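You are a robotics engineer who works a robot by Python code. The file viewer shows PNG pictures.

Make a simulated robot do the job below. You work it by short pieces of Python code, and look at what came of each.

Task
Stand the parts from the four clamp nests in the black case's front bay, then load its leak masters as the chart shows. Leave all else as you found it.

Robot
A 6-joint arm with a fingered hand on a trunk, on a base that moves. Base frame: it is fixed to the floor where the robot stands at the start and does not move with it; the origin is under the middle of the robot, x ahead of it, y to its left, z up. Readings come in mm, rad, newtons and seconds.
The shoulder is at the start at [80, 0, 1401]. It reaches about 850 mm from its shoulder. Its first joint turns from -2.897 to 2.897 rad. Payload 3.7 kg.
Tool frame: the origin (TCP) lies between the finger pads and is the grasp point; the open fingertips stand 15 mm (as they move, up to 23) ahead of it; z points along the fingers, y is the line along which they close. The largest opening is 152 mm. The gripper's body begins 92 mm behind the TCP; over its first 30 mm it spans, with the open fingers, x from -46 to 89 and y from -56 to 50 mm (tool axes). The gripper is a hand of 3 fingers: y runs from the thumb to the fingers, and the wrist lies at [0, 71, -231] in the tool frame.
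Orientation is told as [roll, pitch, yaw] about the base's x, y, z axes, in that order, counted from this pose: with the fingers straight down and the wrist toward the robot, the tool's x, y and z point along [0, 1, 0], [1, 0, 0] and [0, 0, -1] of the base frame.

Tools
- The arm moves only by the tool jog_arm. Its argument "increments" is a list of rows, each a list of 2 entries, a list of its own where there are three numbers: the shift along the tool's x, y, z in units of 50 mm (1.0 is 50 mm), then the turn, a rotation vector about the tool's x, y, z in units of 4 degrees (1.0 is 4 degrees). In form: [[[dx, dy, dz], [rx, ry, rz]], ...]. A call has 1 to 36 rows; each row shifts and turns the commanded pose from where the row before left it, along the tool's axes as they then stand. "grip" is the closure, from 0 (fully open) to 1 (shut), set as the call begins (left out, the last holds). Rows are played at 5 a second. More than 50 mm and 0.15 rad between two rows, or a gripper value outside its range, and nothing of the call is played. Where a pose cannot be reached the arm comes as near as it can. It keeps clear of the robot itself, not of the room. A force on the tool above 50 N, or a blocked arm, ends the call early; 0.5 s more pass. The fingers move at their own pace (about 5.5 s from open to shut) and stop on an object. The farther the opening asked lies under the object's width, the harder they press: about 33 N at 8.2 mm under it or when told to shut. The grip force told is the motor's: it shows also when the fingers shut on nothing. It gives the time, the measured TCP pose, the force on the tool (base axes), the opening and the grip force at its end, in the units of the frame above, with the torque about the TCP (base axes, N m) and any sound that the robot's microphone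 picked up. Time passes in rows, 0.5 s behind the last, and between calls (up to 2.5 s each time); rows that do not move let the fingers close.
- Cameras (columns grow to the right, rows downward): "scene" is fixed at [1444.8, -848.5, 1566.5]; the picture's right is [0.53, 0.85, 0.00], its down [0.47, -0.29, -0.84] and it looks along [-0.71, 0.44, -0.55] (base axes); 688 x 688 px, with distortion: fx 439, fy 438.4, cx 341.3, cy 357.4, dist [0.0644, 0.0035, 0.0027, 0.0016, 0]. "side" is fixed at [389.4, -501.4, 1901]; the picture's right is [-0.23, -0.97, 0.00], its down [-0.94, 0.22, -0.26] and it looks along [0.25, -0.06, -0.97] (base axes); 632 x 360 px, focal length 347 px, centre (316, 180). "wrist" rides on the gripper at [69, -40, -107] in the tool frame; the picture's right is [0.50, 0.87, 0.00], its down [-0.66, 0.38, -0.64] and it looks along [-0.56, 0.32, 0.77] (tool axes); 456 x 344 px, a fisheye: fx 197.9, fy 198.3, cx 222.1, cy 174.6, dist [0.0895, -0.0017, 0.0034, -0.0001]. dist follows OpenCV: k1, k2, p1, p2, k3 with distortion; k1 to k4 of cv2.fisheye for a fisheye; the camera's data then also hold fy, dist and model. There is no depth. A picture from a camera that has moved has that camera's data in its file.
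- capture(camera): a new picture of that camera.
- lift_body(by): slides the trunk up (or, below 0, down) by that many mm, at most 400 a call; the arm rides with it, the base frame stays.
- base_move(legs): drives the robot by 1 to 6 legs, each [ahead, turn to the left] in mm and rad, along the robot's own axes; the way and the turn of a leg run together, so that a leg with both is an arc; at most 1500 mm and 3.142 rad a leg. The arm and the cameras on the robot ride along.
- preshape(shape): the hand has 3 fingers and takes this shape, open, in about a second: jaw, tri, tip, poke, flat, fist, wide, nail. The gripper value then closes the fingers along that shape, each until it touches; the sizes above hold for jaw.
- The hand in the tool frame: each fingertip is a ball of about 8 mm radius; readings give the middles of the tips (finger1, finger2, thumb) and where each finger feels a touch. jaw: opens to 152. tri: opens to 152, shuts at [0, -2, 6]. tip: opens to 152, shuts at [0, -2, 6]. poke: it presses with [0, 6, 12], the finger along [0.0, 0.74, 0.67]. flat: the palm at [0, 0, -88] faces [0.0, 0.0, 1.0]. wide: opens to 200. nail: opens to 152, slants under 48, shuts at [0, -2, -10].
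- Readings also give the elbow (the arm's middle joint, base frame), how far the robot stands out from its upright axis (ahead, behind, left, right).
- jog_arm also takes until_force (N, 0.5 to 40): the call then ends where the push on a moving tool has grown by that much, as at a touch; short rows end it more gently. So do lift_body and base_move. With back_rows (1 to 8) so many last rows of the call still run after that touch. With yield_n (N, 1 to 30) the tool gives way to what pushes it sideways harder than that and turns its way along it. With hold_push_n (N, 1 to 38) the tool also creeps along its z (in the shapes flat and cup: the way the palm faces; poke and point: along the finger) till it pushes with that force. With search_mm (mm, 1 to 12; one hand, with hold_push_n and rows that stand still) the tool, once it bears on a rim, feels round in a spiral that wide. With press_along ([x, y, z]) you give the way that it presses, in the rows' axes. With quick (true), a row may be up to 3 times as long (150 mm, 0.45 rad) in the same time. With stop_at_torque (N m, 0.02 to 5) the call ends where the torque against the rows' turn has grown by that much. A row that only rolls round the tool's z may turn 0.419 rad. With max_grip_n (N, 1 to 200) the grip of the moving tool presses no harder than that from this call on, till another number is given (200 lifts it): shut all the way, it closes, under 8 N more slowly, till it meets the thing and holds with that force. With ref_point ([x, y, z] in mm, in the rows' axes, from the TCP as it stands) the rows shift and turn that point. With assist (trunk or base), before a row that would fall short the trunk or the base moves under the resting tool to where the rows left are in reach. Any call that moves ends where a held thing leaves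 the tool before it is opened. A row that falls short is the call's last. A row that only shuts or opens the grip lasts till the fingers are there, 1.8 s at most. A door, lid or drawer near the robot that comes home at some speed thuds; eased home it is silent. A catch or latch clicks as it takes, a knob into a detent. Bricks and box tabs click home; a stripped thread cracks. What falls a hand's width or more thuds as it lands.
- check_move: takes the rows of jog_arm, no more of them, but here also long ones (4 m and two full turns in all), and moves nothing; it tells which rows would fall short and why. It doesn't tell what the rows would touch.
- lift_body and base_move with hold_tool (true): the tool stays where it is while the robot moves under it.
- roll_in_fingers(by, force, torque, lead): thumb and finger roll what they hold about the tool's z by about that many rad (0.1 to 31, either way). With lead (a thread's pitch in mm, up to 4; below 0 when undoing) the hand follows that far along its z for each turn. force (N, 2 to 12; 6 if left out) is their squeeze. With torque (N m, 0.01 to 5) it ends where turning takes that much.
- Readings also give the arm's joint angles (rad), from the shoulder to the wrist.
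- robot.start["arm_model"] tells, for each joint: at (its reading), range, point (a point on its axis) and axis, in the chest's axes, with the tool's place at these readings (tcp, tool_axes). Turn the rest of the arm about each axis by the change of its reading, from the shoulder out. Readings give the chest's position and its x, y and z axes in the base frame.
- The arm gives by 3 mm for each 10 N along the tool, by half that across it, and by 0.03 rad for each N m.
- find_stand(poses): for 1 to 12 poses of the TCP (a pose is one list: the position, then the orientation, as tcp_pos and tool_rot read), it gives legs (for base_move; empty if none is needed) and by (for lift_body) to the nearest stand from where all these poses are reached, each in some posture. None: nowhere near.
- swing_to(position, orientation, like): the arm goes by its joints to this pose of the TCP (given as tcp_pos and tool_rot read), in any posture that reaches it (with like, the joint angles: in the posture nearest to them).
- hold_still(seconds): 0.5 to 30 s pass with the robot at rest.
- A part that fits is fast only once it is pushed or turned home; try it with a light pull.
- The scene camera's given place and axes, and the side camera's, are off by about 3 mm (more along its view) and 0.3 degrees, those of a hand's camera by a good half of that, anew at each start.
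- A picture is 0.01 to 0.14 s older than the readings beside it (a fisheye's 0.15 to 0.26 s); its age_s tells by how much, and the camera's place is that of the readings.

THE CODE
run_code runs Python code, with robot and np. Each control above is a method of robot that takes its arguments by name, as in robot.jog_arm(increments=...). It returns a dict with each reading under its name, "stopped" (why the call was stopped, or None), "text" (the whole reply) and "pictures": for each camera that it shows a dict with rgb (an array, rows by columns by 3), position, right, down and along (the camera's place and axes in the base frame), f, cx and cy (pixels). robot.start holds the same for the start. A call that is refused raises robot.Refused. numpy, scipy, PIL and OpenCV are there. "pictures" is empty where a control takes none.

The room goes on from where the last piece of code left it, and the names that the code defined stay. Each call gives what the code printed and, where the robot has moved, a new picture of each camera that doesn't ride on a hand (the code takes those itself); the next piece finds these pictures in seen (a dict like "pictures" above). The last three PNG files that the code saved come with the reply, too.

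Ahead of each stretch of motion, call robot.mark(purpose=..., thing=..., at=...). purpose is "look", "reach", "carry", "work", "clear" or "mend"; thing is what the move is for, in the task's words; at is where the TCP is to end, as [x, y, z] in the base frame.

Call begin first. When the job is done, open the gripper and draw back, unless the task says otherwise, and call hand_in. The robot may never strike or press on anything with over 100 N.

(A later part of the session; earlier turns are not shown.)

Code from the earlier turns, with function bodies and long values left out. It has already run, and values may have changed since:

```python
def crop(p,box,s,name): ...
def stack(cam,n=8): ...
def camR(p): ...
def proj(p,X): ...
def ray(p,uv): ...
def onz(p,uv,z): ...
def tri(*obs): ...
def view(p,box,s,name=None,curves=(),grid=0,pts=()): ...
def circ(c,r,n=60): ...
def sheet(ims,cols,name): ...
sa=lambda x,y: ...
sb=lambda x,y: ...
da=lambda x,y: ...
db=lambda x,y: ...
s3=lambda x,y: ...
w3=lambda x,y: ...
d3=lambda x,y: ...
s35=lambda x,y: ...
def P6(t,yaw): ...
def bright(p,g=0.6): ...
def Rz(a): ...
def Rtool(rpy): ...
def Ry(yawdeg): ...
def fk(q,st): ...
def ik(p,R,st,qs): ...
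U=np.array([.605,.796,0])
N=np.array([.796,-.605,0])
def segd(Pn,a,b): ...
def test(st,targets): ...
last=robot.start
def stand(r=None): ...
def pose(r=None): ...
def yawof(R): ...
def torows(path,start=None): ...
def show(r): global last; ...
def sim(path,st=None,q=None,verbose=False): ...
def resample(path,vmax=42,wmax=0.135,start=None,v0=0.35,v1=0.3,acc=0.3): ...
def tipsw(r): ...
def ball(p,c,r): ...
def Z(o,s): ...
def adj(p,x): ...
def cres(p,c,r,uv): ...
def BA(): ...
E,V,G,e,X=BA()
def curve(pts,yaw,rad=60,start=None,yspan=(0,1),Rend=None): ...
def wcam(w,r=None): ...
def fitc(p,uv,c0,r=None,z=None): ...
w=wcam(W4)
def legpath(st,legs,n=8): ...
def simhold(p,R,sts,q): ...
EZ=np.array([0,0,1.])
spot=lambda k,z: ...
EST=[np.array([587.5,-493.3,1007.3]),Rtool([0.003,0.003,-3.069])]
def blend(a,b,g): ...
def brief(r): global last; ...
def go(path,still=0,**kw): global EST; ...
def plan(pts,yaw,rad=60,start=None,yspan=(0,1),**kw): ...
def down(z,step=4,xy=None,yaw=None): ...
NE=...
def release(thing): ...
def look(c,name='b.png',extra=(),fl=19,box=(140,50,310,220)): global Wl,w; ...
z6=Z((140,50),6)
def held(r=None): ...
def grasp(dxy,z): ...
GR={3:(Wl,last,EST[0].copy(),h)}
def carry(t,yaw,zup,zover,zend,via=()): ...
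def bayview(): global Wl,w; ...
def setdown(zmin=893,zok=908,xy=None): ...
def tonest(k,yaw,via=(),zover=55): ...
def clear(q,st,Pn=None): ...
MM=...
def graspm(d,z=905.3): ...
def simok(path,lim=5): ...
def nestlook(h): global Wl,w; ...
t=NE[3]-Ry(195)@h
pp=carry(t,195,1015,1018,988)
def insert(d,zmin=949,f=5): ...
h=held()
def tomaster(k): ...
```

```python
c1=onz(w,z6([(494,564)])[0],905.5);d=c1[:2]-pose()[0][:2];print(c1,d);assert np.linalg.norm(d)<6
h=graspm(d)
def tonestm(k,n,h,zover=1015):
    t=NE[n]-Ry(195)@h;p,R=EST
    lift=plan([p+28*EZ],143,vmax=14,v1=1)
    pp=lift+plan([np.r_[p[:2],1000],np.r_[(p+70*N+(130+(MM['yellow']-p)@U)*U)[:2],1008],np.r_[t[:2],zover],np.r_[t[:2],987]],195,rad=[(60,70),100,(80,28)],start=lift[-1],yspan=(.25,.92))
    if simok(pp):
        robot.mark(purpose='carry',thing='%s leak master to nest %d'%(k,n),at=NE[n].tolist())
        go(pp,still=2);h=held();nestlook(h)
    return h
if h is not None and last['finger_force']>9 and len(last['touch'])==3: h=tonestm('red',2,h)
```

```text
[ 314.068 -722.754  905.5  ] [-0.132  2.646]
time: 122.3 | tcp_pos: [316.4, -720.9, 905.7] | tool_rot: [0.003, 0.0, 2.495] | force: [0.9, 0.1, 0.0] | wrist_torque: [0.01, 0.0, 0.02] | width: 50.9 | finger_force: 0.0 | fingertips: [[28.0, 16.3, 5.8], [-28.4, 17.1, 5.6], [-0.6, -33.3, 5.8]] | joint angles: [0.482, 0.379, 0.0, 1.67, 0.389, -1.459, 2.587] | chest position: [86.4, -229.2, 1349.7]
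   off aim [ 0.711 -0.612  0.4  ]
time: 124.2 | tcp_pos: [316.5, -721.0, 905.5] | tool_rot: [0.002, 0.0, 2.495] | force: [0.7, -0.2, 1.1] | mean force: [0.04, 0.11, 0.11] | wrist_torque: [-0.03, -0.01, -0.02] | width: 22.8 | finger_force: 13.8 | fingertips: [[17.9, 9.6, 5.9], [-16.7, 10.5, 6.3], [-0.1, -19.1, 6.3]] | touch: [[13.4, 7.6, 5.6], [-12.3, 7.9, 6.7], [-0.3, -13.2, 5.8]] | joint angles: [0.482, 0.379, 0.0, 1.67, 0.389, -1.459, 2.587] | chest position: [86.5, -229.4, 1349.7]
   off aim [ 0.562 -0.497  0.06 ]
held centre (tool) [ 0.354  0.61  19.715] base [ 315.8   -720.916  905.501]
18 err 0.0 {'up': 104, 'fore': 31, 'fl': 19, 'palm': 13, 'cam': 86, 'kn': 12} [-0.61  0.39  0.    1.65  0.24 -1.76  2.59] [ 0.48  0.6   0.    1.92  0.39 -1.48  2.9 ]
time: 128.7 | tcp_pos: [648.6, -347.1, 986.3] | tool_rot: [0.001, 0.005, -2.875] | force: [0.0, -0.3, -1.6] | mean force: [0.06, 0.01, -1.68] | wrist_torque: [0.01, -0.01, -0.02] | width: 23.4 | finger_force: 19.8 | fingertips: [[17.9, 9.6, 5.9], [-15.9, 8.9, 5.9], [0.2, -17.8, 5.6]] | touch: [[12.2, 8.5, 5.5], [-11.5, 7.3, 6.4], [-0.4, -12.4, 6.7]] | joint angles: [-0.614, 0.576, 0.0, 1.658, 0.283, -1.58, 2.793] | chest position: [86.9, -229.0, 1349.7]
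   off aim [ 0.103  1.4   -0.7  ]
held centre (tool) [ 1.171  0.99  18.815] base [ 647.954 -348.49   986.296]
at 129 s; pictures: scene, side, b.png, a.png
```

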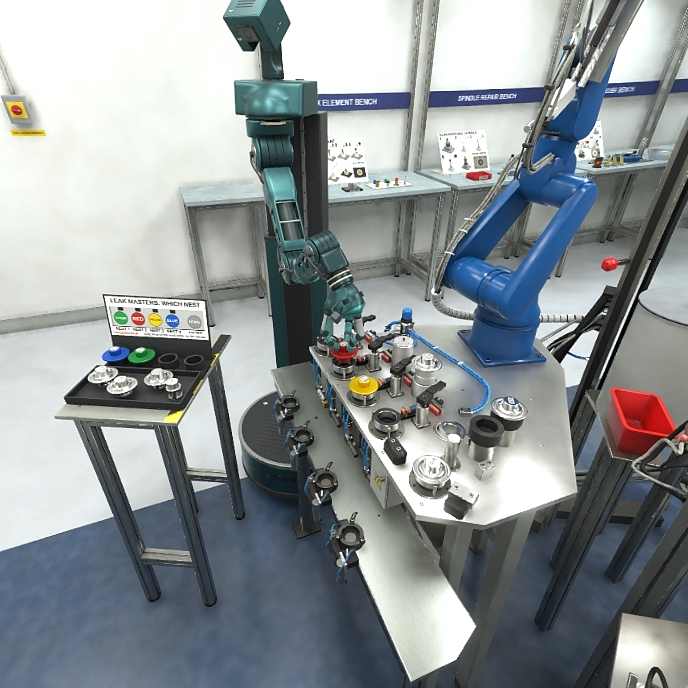

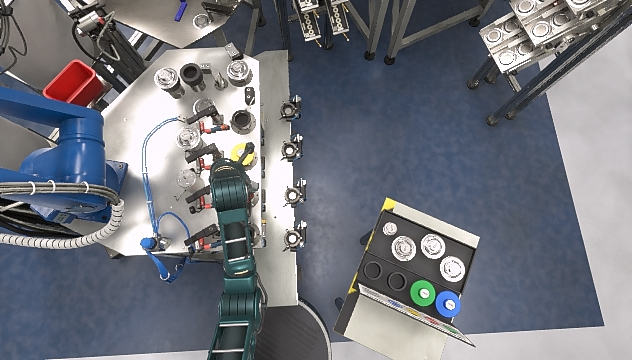

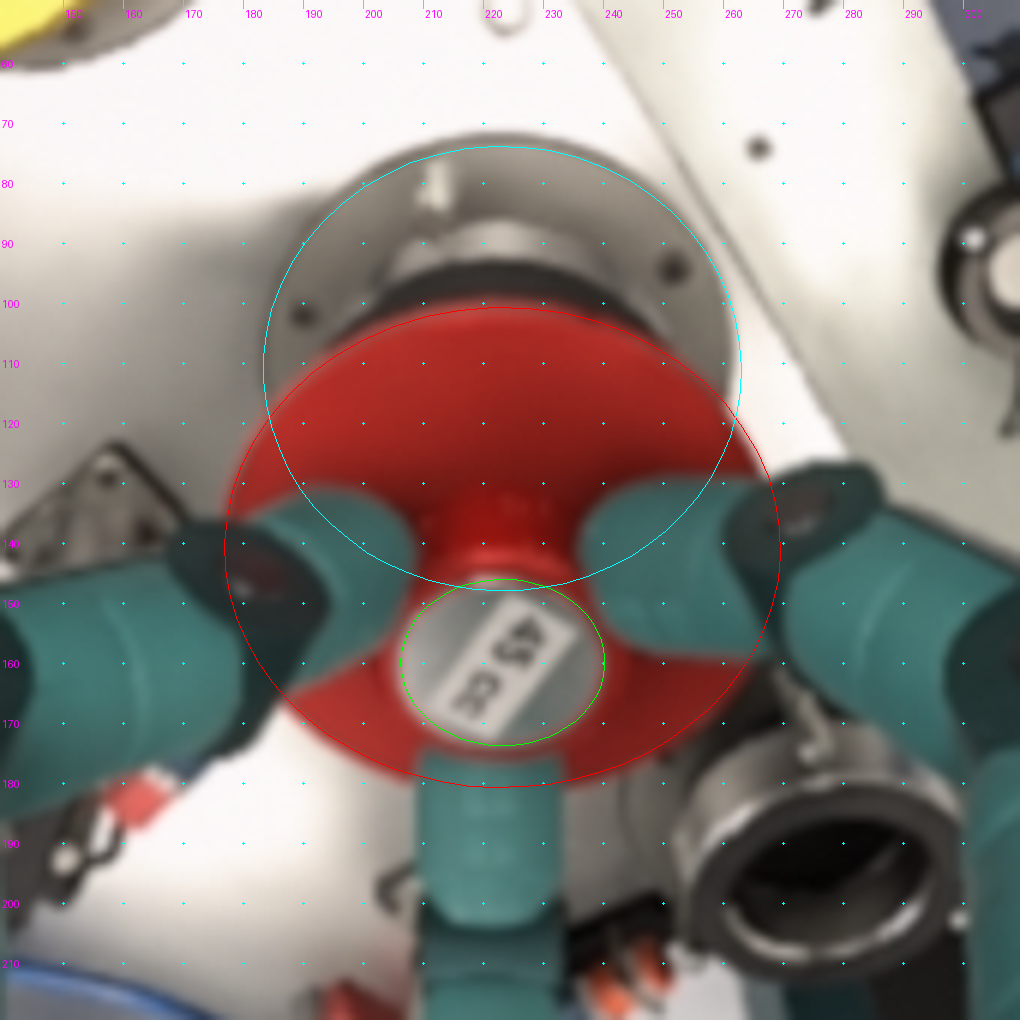

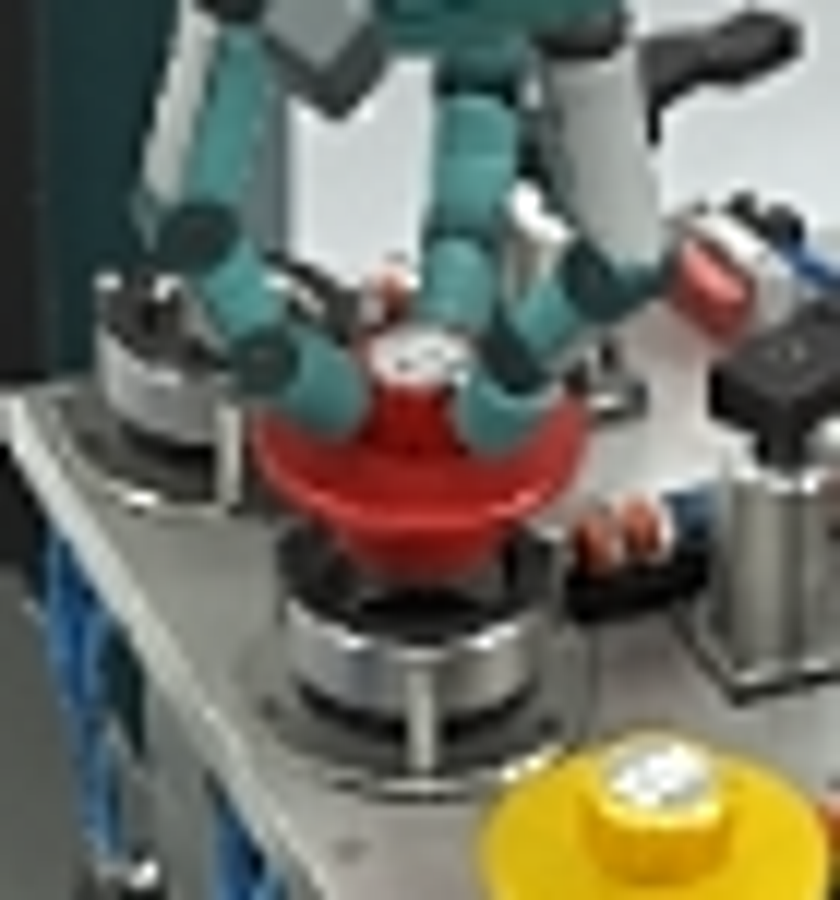

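```python
insert([0.5,-0.4]);h=held();nestlook(h)
import shutil;shutil.copy('b.png','c.png')
if last['stopped'] and last['tcp_pos'][2]<960.5:
    release('red leak master')
    MM['green'][:2]=[271,-778.3]
    tomaster('green')
```

```text
time: 131.4 | tcp_pos: [648.7, -348.5, 956.6] | tool_rot: [0.001, 0.008, -2.875] | force: [-0.5, 0.2, 1.0] | wrist_torque: [-0.04, -0.06, 0.02] | width: 23.4 | finger_force: 19.6 | fingertips: [[17.9, 9.6, 5.9], [-16.2, 10.2, 6.1], [0.2, -17.8, 5.6]] | touch: [[12.6, 8.2, 6.4], [-12.4, 6.9, 5.7], [-0.1, -12.8, 5.6]] | joint angles: [-0.614, 0.538, 0.0, 1.604, 0.283, -1.491, 2.766] | chest position: [86.1, -229.1, 1349.7] | stopped in row 11: the force on the tool changed by as much as was asked; the commanded pose now lies on the row's line, as far along as the tool got
held centre (tool) [ 0.699  1.295 19.101] base [ 647.635 -349.515  956.59 ]
time: 132.7 | tcp_pos: [648.6, -348.4, 956.2] | tool_rot: [0.001, 0.004, -2.876] | force: [-0.4, -0.4, -0.1] | mean force: [-0.04, -0.32, 0.86] | wrist_torque: [0.02, 0.01, -0.01] | width: 50.1 | finger_force: 0.1 | fingertips: [[27.6, 16.0, 6.5], [-28.0, 16.0, 6.3], [0.6, -32.9, 5.5]] | joint angles: [-0.614, 0.538, 0.0, 1.604, 0.283, -1.491, 2.766] | chest position: [86.6, -229.1, 1349.7]
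   off aim [-0.1  0.1 -0.4]
18 err 0.0 {'up': 87, 'fore': 40, 'fl': 32, 'palm': 16, 'cam': 90, 'kn': 17} [-0.61  0.48  0.    1.5   0.28 -1.78  2.48] [ 0.61  0.61  0.    1.94  0.46 -1.51  2.83]
time: 136.8 | tcp_pos: [269.6, -778.3, 936.5] | tool_rot: [-0.001, -0.004, 2.492] | force: [0.1, -0.6, 0.2] | mean force: [0.13, -0.01, -0.3] | wrist_torque: [-0.01, 0.0, -0.01] | width: 50.4 | finger_force: 0.1 | fingertips: [[27.6, 16.0, 6.5], [-28.0, 16.0, 6.3], [0.6, -32.9, 5.5]] | joint angles: [0.616, 0.546, 0.0, 1.506, 0.459, -1.517, 2.482] | chest position: [86.3, -229.2, 1349.7]
   off aim [-2.594  0.908  3.   ]
at 137 s; pictures: scene, side, a.png, c.png, b.png
```

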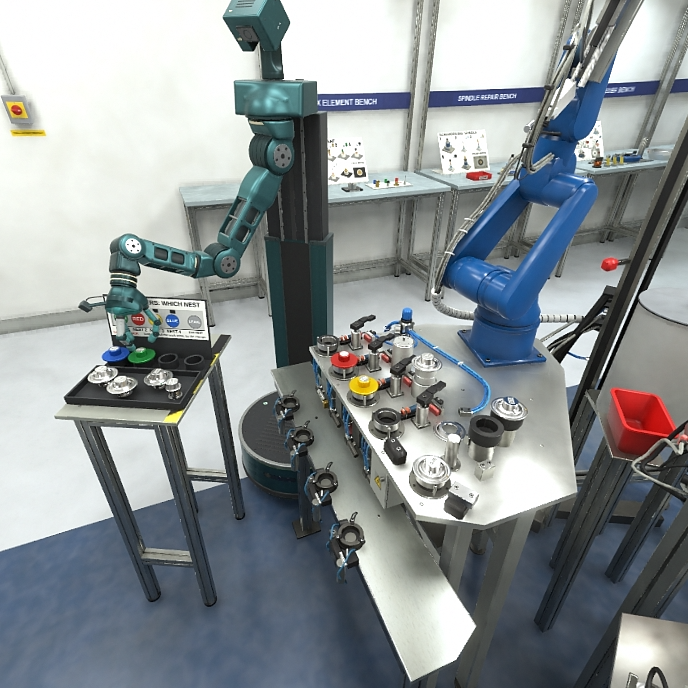

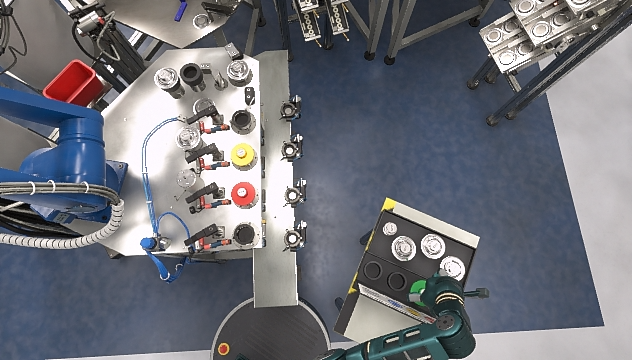

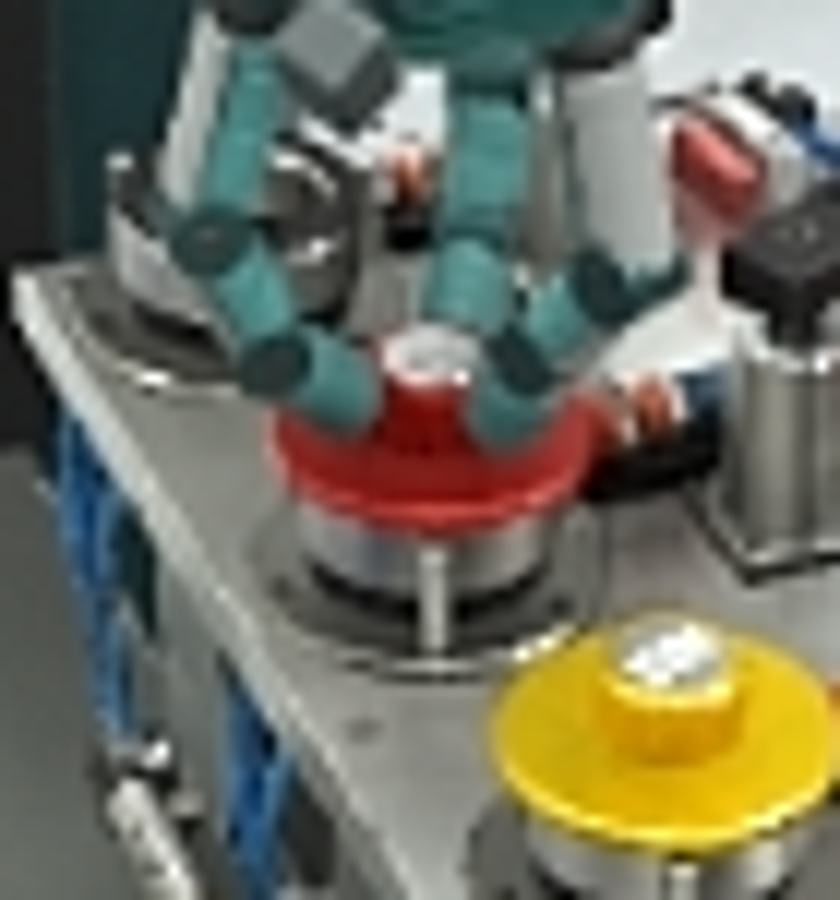

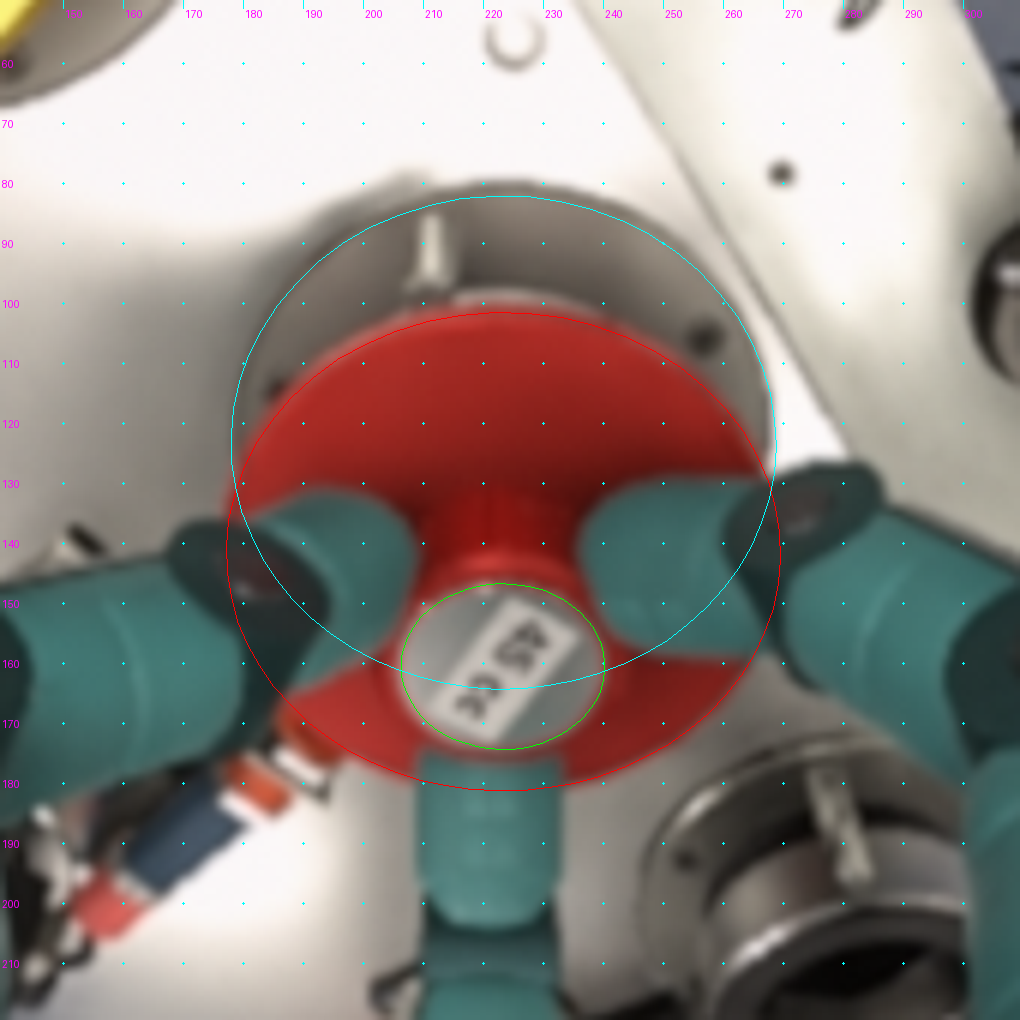

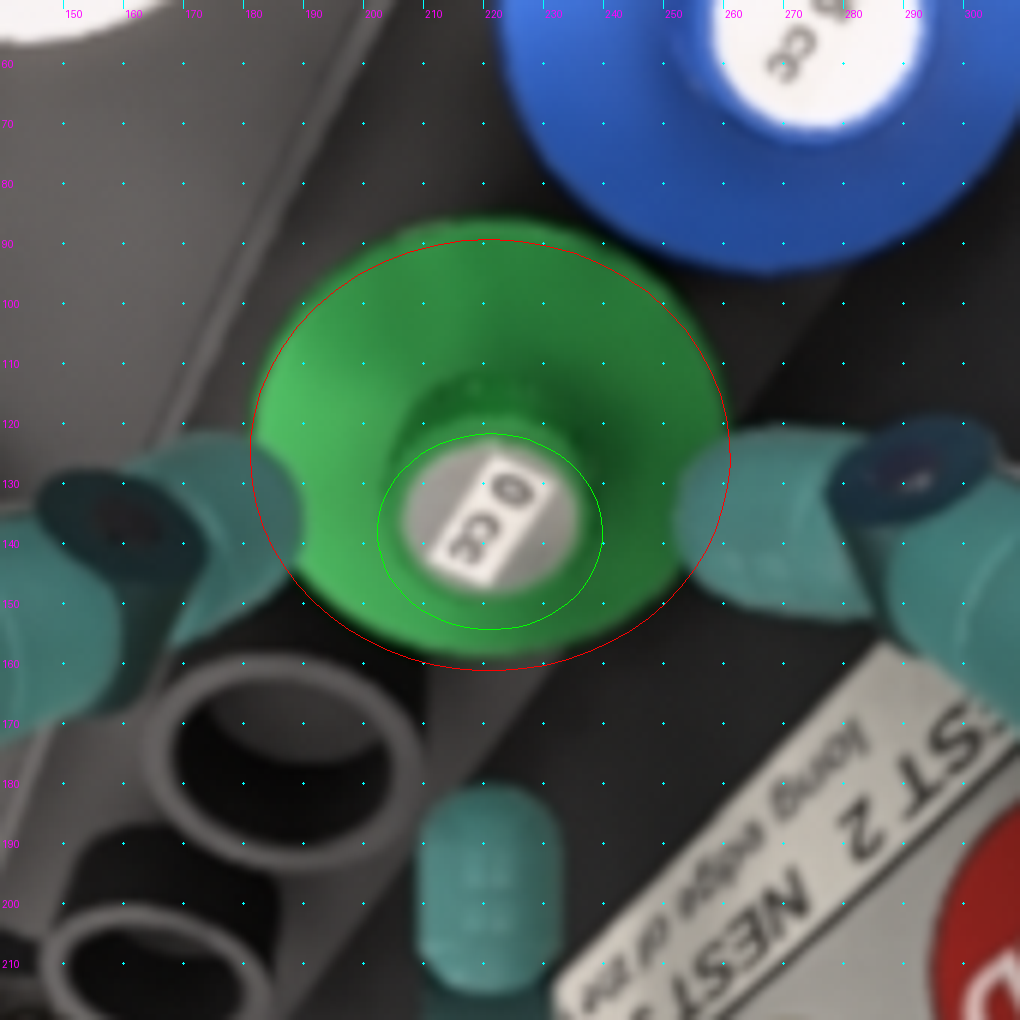

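```python
EST=blend(EST,pose(),.4)
c1=onz(w,z6([(492,517)])[0],905.2);d=c1[:2]-pose()[0][:2];print(c1,d);assert np.linalg.norm(d)<6
h=graspm(d)
if h is not None and last['finger_force']>9 and len(last['touch'])==3: h=tonestm('green',1,h,zover=1010)
```

```text
[ 268.999 -781.105  905.2  ] [-0.601 -2.805]
time: 138.6 | tcp_pos: [271.8, -779.9, 904.4] | tool_rot: [-0.001, -0.004, 2.492] | force: [-0.3, 0.1, -0.2] | wrist_torque: [0.04, 0.0, 0.02] | width: 50.4 | finger_force: 0.1 | fingertips: [[27.6, 16.0, 6.5], [-28.0, 16.0, 6.3], [0.6, -32.9, 5.5]] | joint angles: [0.614, 0.524, 0.0, 1.422, 0.463, -1.421, 2.436] | chest position: [86.3, -229.3, 1349.7]
   off aim [ 1.79   1.559 -0.9  ]
time: 140.5 | tcp_pos: [271.7, -779.9, 904.4] | tool_rot: [0.001, -0.004, 2.492] | force: [0.4, 0.2, 0.2] | mean force: [-0.25, -0.01, 0.06] | wrist_torque: [0.04, 0.03, 0.03] | width: 25.5 | finger_force: 14.4 | fingertips: [[18.7, 10.7, 6.0], [-17.8, 10.9, 6.3], [0.1, -17.4, 4.9]] | touch: [[12.9, 8.1, 6.1], [-12.7, 9.3, 6.6], [1.0, -12.2, 4.6]] | joint angles: [0.614, 0.524, 0.0, 1.422, 0.463, -1.421, 2.436] | chest position: [86.3, -229.3, 1349.7]
   off aim [ 1.063  1.013 -0.585]
held centre (tool) [ 0.405  2.604 20.006] base [ 269.381 -778.648  904.411]
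19 err 0.0 {'up': 97, 'fore': 34, 'fl': 19, 'palm': 13, 'cam': 86, 'kn': 13} [-0.61  0.32  0.    1.44  0.29 -1.9   2.44] [ 0.62  0.59  0.    2.16  0.46 -1.44  2.86]
time: 145.2 | tcp_pos: [538.1, -329.7, 983.5] | tool_rot: [0.004, 0.003, -2.881] | force: [0.2, -0.2, -1.5] | mean force: [0.54, -0.06, -1.52] | wrist_torque: [-0.03, -0.01, -0.01] | width: 25.0 | finger_force: 20.0 | fingertips: [[18.7, 10.7, 6.0], [-18.3, 9.7, 6.1], [0.1, -17.4, 4.9]] | touch: [[12.7, 8.2, 5.5], [-13.1, 9.2, 4.6], [0.8, -12.2, 4.9]] | joint angles: [-0.609, 0.307, 0.0, 2.138, 0.286, -1.785, 2.85] | chest position: [86.6, -229.0, 1349.7]
   off aim [ 0.69   0.035 -3.5  ]
held centre (tool) [ 0.405  2.604 20.006] base [ 535.689 -330.762  983.494]
at 145 s; pictures: scene, side, b.png, a.png
```

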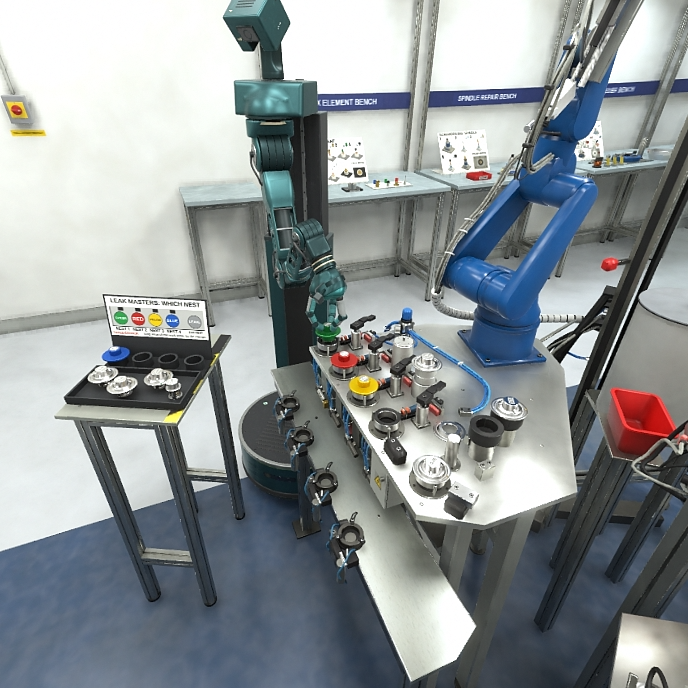

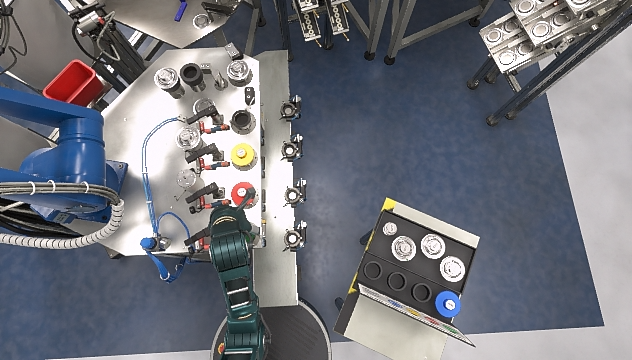

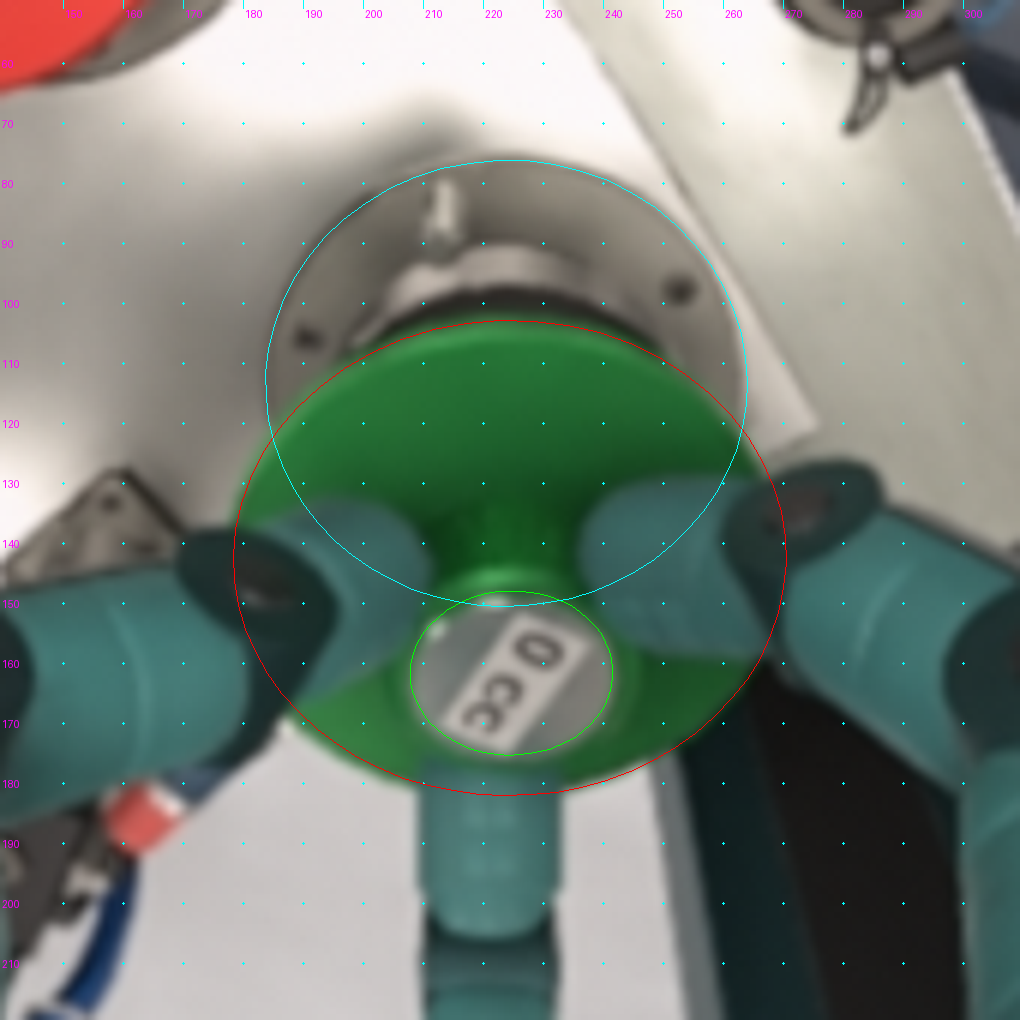

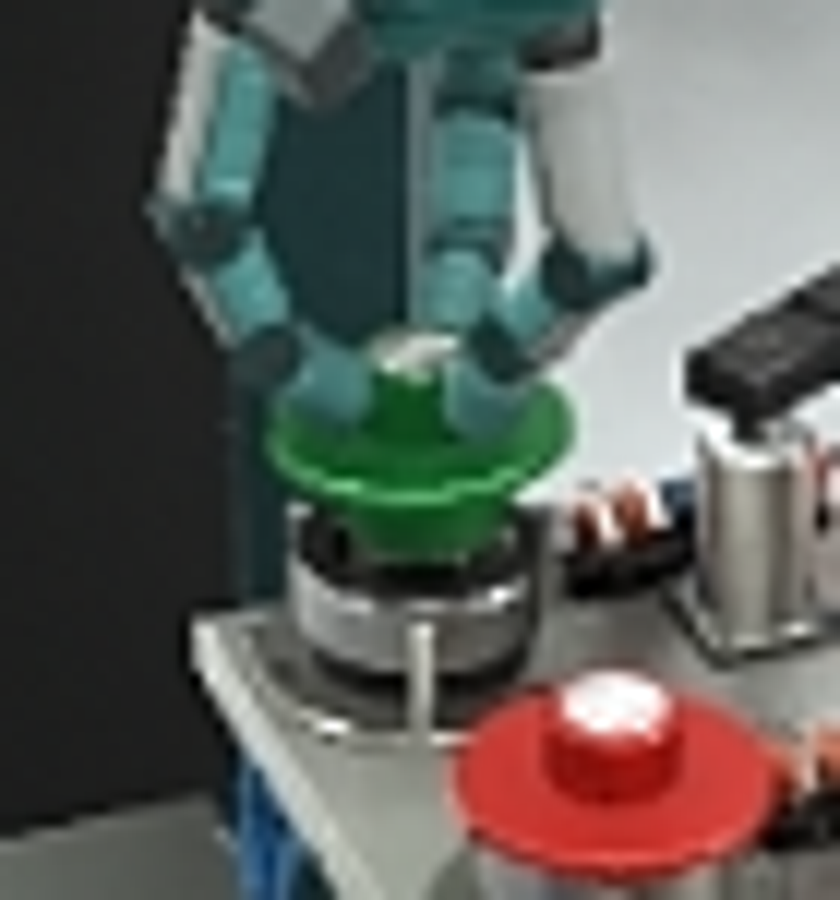

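```python
insert([0,0.3]);h=held();nestlook(h)
if last['stopped'] and last['tcp_pos'][2]<960.5:
    release('green leak master')
    MM['blue'][:2]=[225.5,-837]
    t=MM['blue']+1.5*N;p=EST[0]
    pp=plan([p+52*EZ,t+85*N+250*U+100*EZ,t+80*EZ,t+28*EZ],143,rad=[(30,90),120,(70,45)],yspan=(.1,.7))
    if simok(pp):
        robot.mark(purpose='reach',thing='blue leak master',at=MM['blue'].tolist());go(pp,still=2);look(t,fl=17.5)
```

```text
time: 146.7 | tcp_pos: [537.0, -329.8, 977.7] | tool_rot: [0.003, 0.003, -2.881] | force: [0.0, -0.3, -2.5] | wrist_torque: [-0.06, -0.04, 0.01] | width: 25.3 | finger_force: 19.6 | fingertips: [[18.7, 10.7, 6.0], [-17.7, 9.9, 5.8], [0.1, -17.4, 4.9]] | touch: [[12.9, 8.6, 6.4], [-12.2, 8.7, 4.9], [1.0, -11.4, 5.1]] | joint angles: [-0.613, 0.293, 0.0, 2.126, 0.283, -1.761, 2.843] | chest position: [86.7, -229.4, 1349.6] | stopped in row 5: the force on the tool changed by as much as was asked; the commanded pose now lies on the row's line, as far along as the tool got
held centre (tool) [ 0.673  2.427 19.835] base [ 534.829 -331.076  977.695]
at 147 s; pictures: scene, side, b.png, a.png
```

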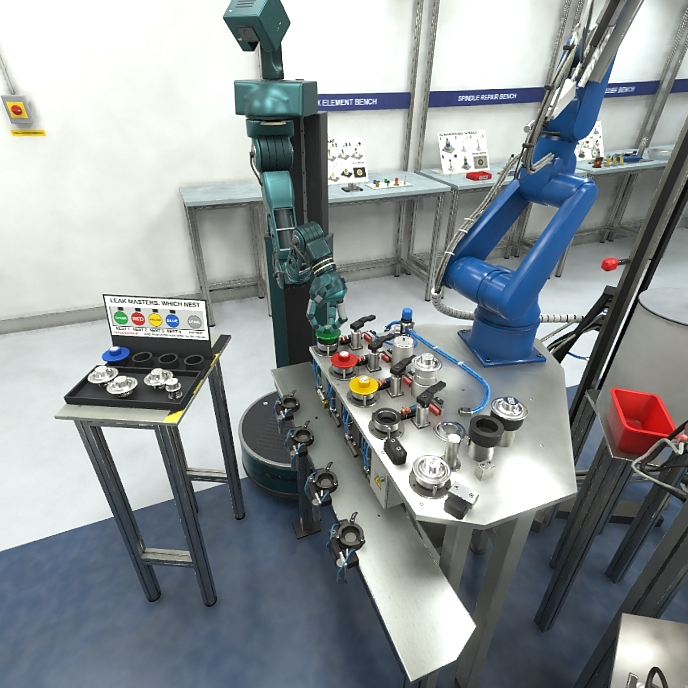

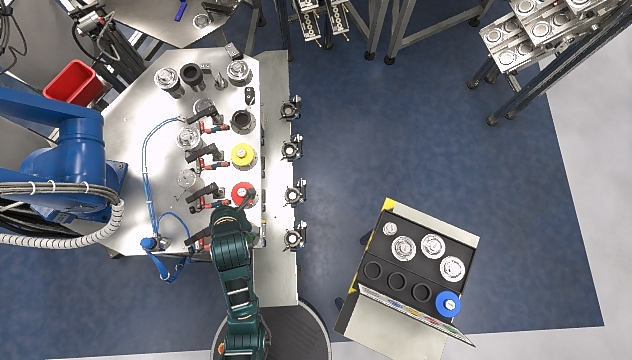

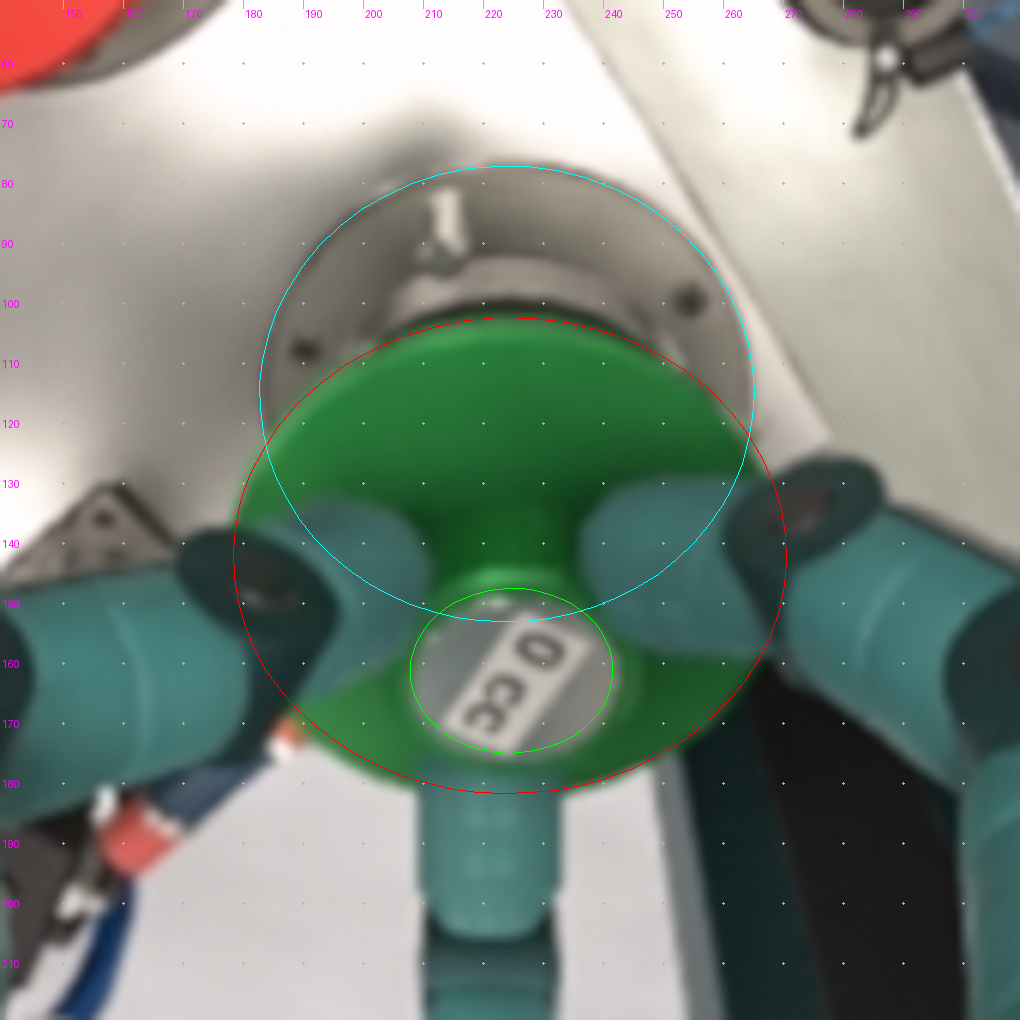

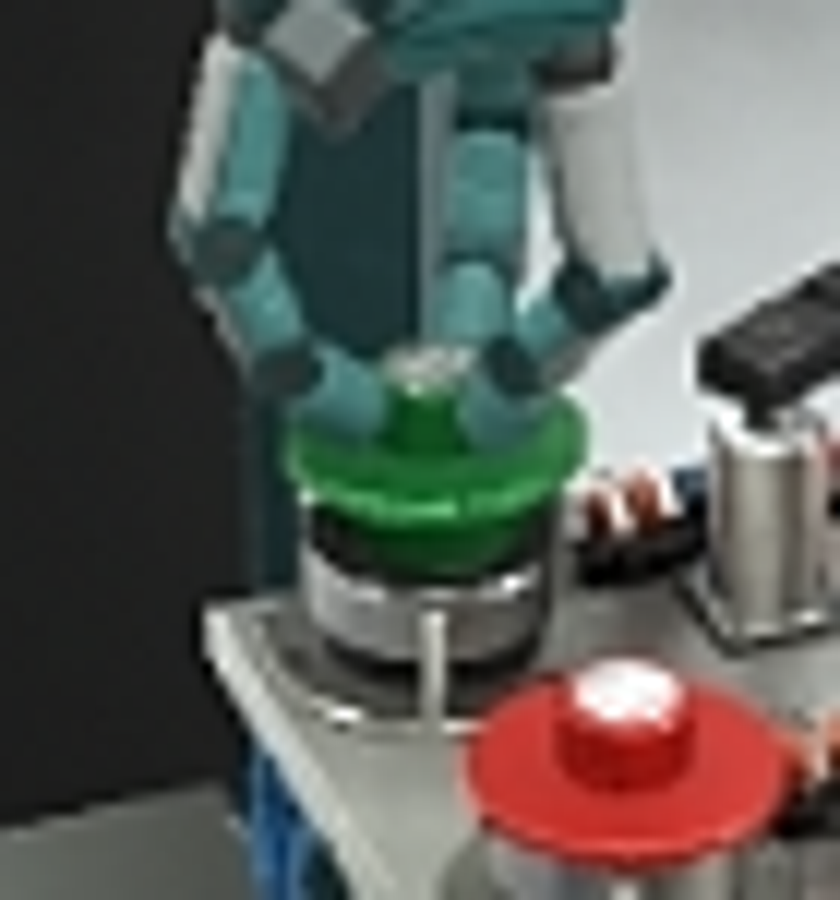

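```python
def rel(w,r,holes,lab,dz):
    p,R=pose(r);m=np.mean([onz(w,u,905) for u in z6(holes)],0);c=onz(w,z6([lab])[0],p[2]+dz);return (c-m)[:2]
for k,ho,la in [(3,[(268,385),(694,335)],(497,660)),(2,[(270,383),(698,340)],(500,655)),(1,[(270,403),(694,355)],(497,672))]:
    print(k,rel(wcam(GR[k][0],GR[k][1]),GR[k][1],ho,la,956.3-GR[k][1]['tcp_pos'][2]))
print('green',rel(w,last,[(305,350),(690,301)],(514,677),-0.3))
p=pose()[0]
print('label',onz(w,z6([(514,677)])[0],p[2]-.3),'flange',fitc(w,z6([(234,520),(270,430),(370,345),(510,314),(640,340),(725,400),(770,470),(290,712),(350,762),(415,790),(565,796),(670,760),(755,665)]),p,z=p[2]-19.5))
view(bright(w,.7),(160,60,290,190),8,'b.png')
```

```text
3 [-12.709   9.159]
2 [-12.511   8.843]
1 [-12.206   8.797]
green [-12.535   9.45 ]
label [ 534.815 -331.432  977.4  ] flange (array([ 534.83, -330.81,  958.2 ]), np.float64(35.66), np.float64(0.42))
at 147 s; pictures: b.png
```

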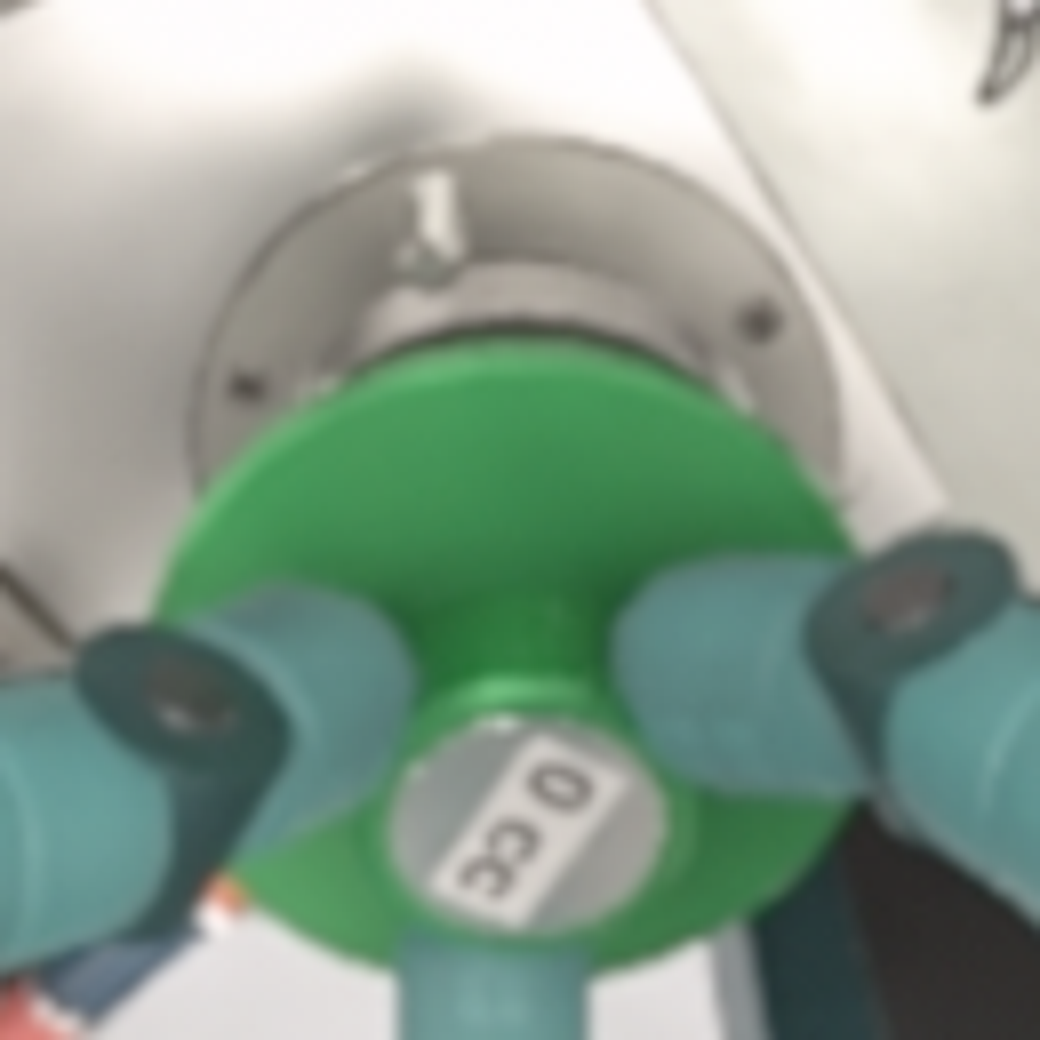

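```python
p,R=EST;p1=p+np.array([0.25,-1.0,-0.5])
go([(p1,R)]+[(np.r_[p1[:2],z],R) for z in np.arange(p1[2]-2.5,948,-3.3)],until_force=7)
h=held();nestlook(h)
if last['stopped'] and last['tcp_pos'][2]<960.5:
    release('green leak master')
    MM['blue'][:2]=[225.5,-837]
    t=MM['blue']+1.5*N;p=EST[0]
    pp=plan([p+52*EZ,t+85*N+250*U+100*EZ,t+80*EZ,t+28*EZ],143,rad=[(30,90),120,(70,45)],yspan=(.1,.7))
    if simok(pp):
        robot.mark(purpose='reach',thing='blue leak master',at=MM['blue'].tolist());go(pp,still=2);look(t,fl=17.5)
```

```text
time: 149.2 | tcp_pos: [538.0, -329.3, 957.5] | tool_rot: [0.004, 0.001, -2.879] | force: [-0.2, 0.2, 0.3] | wrist_torque: [-0.08, 0.01, 0.02] | width: 25.1 | finger_force: 19.9 | fingertips: [[18.7, 10.7, 6.0], [-17.7, 9.9, 5.8], [0.1, -17.4, 4.9]] | touch: [[13.4, 8.4, 5.5], [-13.1, 9.3, 4.5], [0.5, -12.7, 4.7]] | joint angles: [-0.611, 0.258, 0.0, 2.091, 0.281, -1.693, 2.822] | chest position: [86.3, -229.0, 1349.7] | stopped in row 10: the force on the tool changed by as much as was asked; the commanded pose now lies on the row's line, as far along as the tool got
held centre (tool) [ 0.673  2.427 19.835] base [ 535.831 -330.58   957.5  ]
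time: 150.5 | tcp_pos: [537.3, -330.1, 956.8] | tool_rot: [0.003, 0.003, -2.881] | force: [0.1, 0.8, 0.3] | mean force: [0.26, -0.13, 0.36] | wrist_torque: [0.03, -0.02, 0.0] | width: 49.7 | finger_force: 0.0 | fingertips: [[28.2, 16.1, 6.8], [-28.1, 16.6, 5.8], [-0.5, -32.9, 6.3]] | joint angles: [-0.609, 0.253, 0.0, 2.094, 0.283, -1.693, 2.822] | chest position: [86.5, -229.1, 1349.7]
   off aim [-0.7 -0.8 -0.7]
19 err 0.0 {'up': 85, 'fore': 39, 'fl': 31, 'palm': 16, 'cam': 94, 'kn': 16} [-0.61  0.3   0.    1.17  0.29 -1.9   2.32] [ 0.72  0.73  0.    2.17  0.52 -1.42  2.85]
time: 154.8 | tcp_pos: [227.1, -841.9, 935.4] | tool_rot: [0.001, -0.003, 2.497] | force: [-0.7, 0.0, 0.2] | mean force: [-0.23, 0.04, -0.26] | wrist_torque: [-0.01, 0.01, -0.02] | width: 49.9 | finger_force: 0.1 | fingertips: [[28.2, 16.1, 6.8], [-28.1, 16.6, 5.8], [-0.5, -32.9, 6.3]] | joint angles: [0.719, 0.731, 0.0, 1.148, 0.52, -1.41, 2.311] | chest position: [86.3, -229.3, 1349.7]
   off aim [ 0.406 -3.992  1.9  ]
at 155 s; pictures: scene, side, a.png, b.png
```

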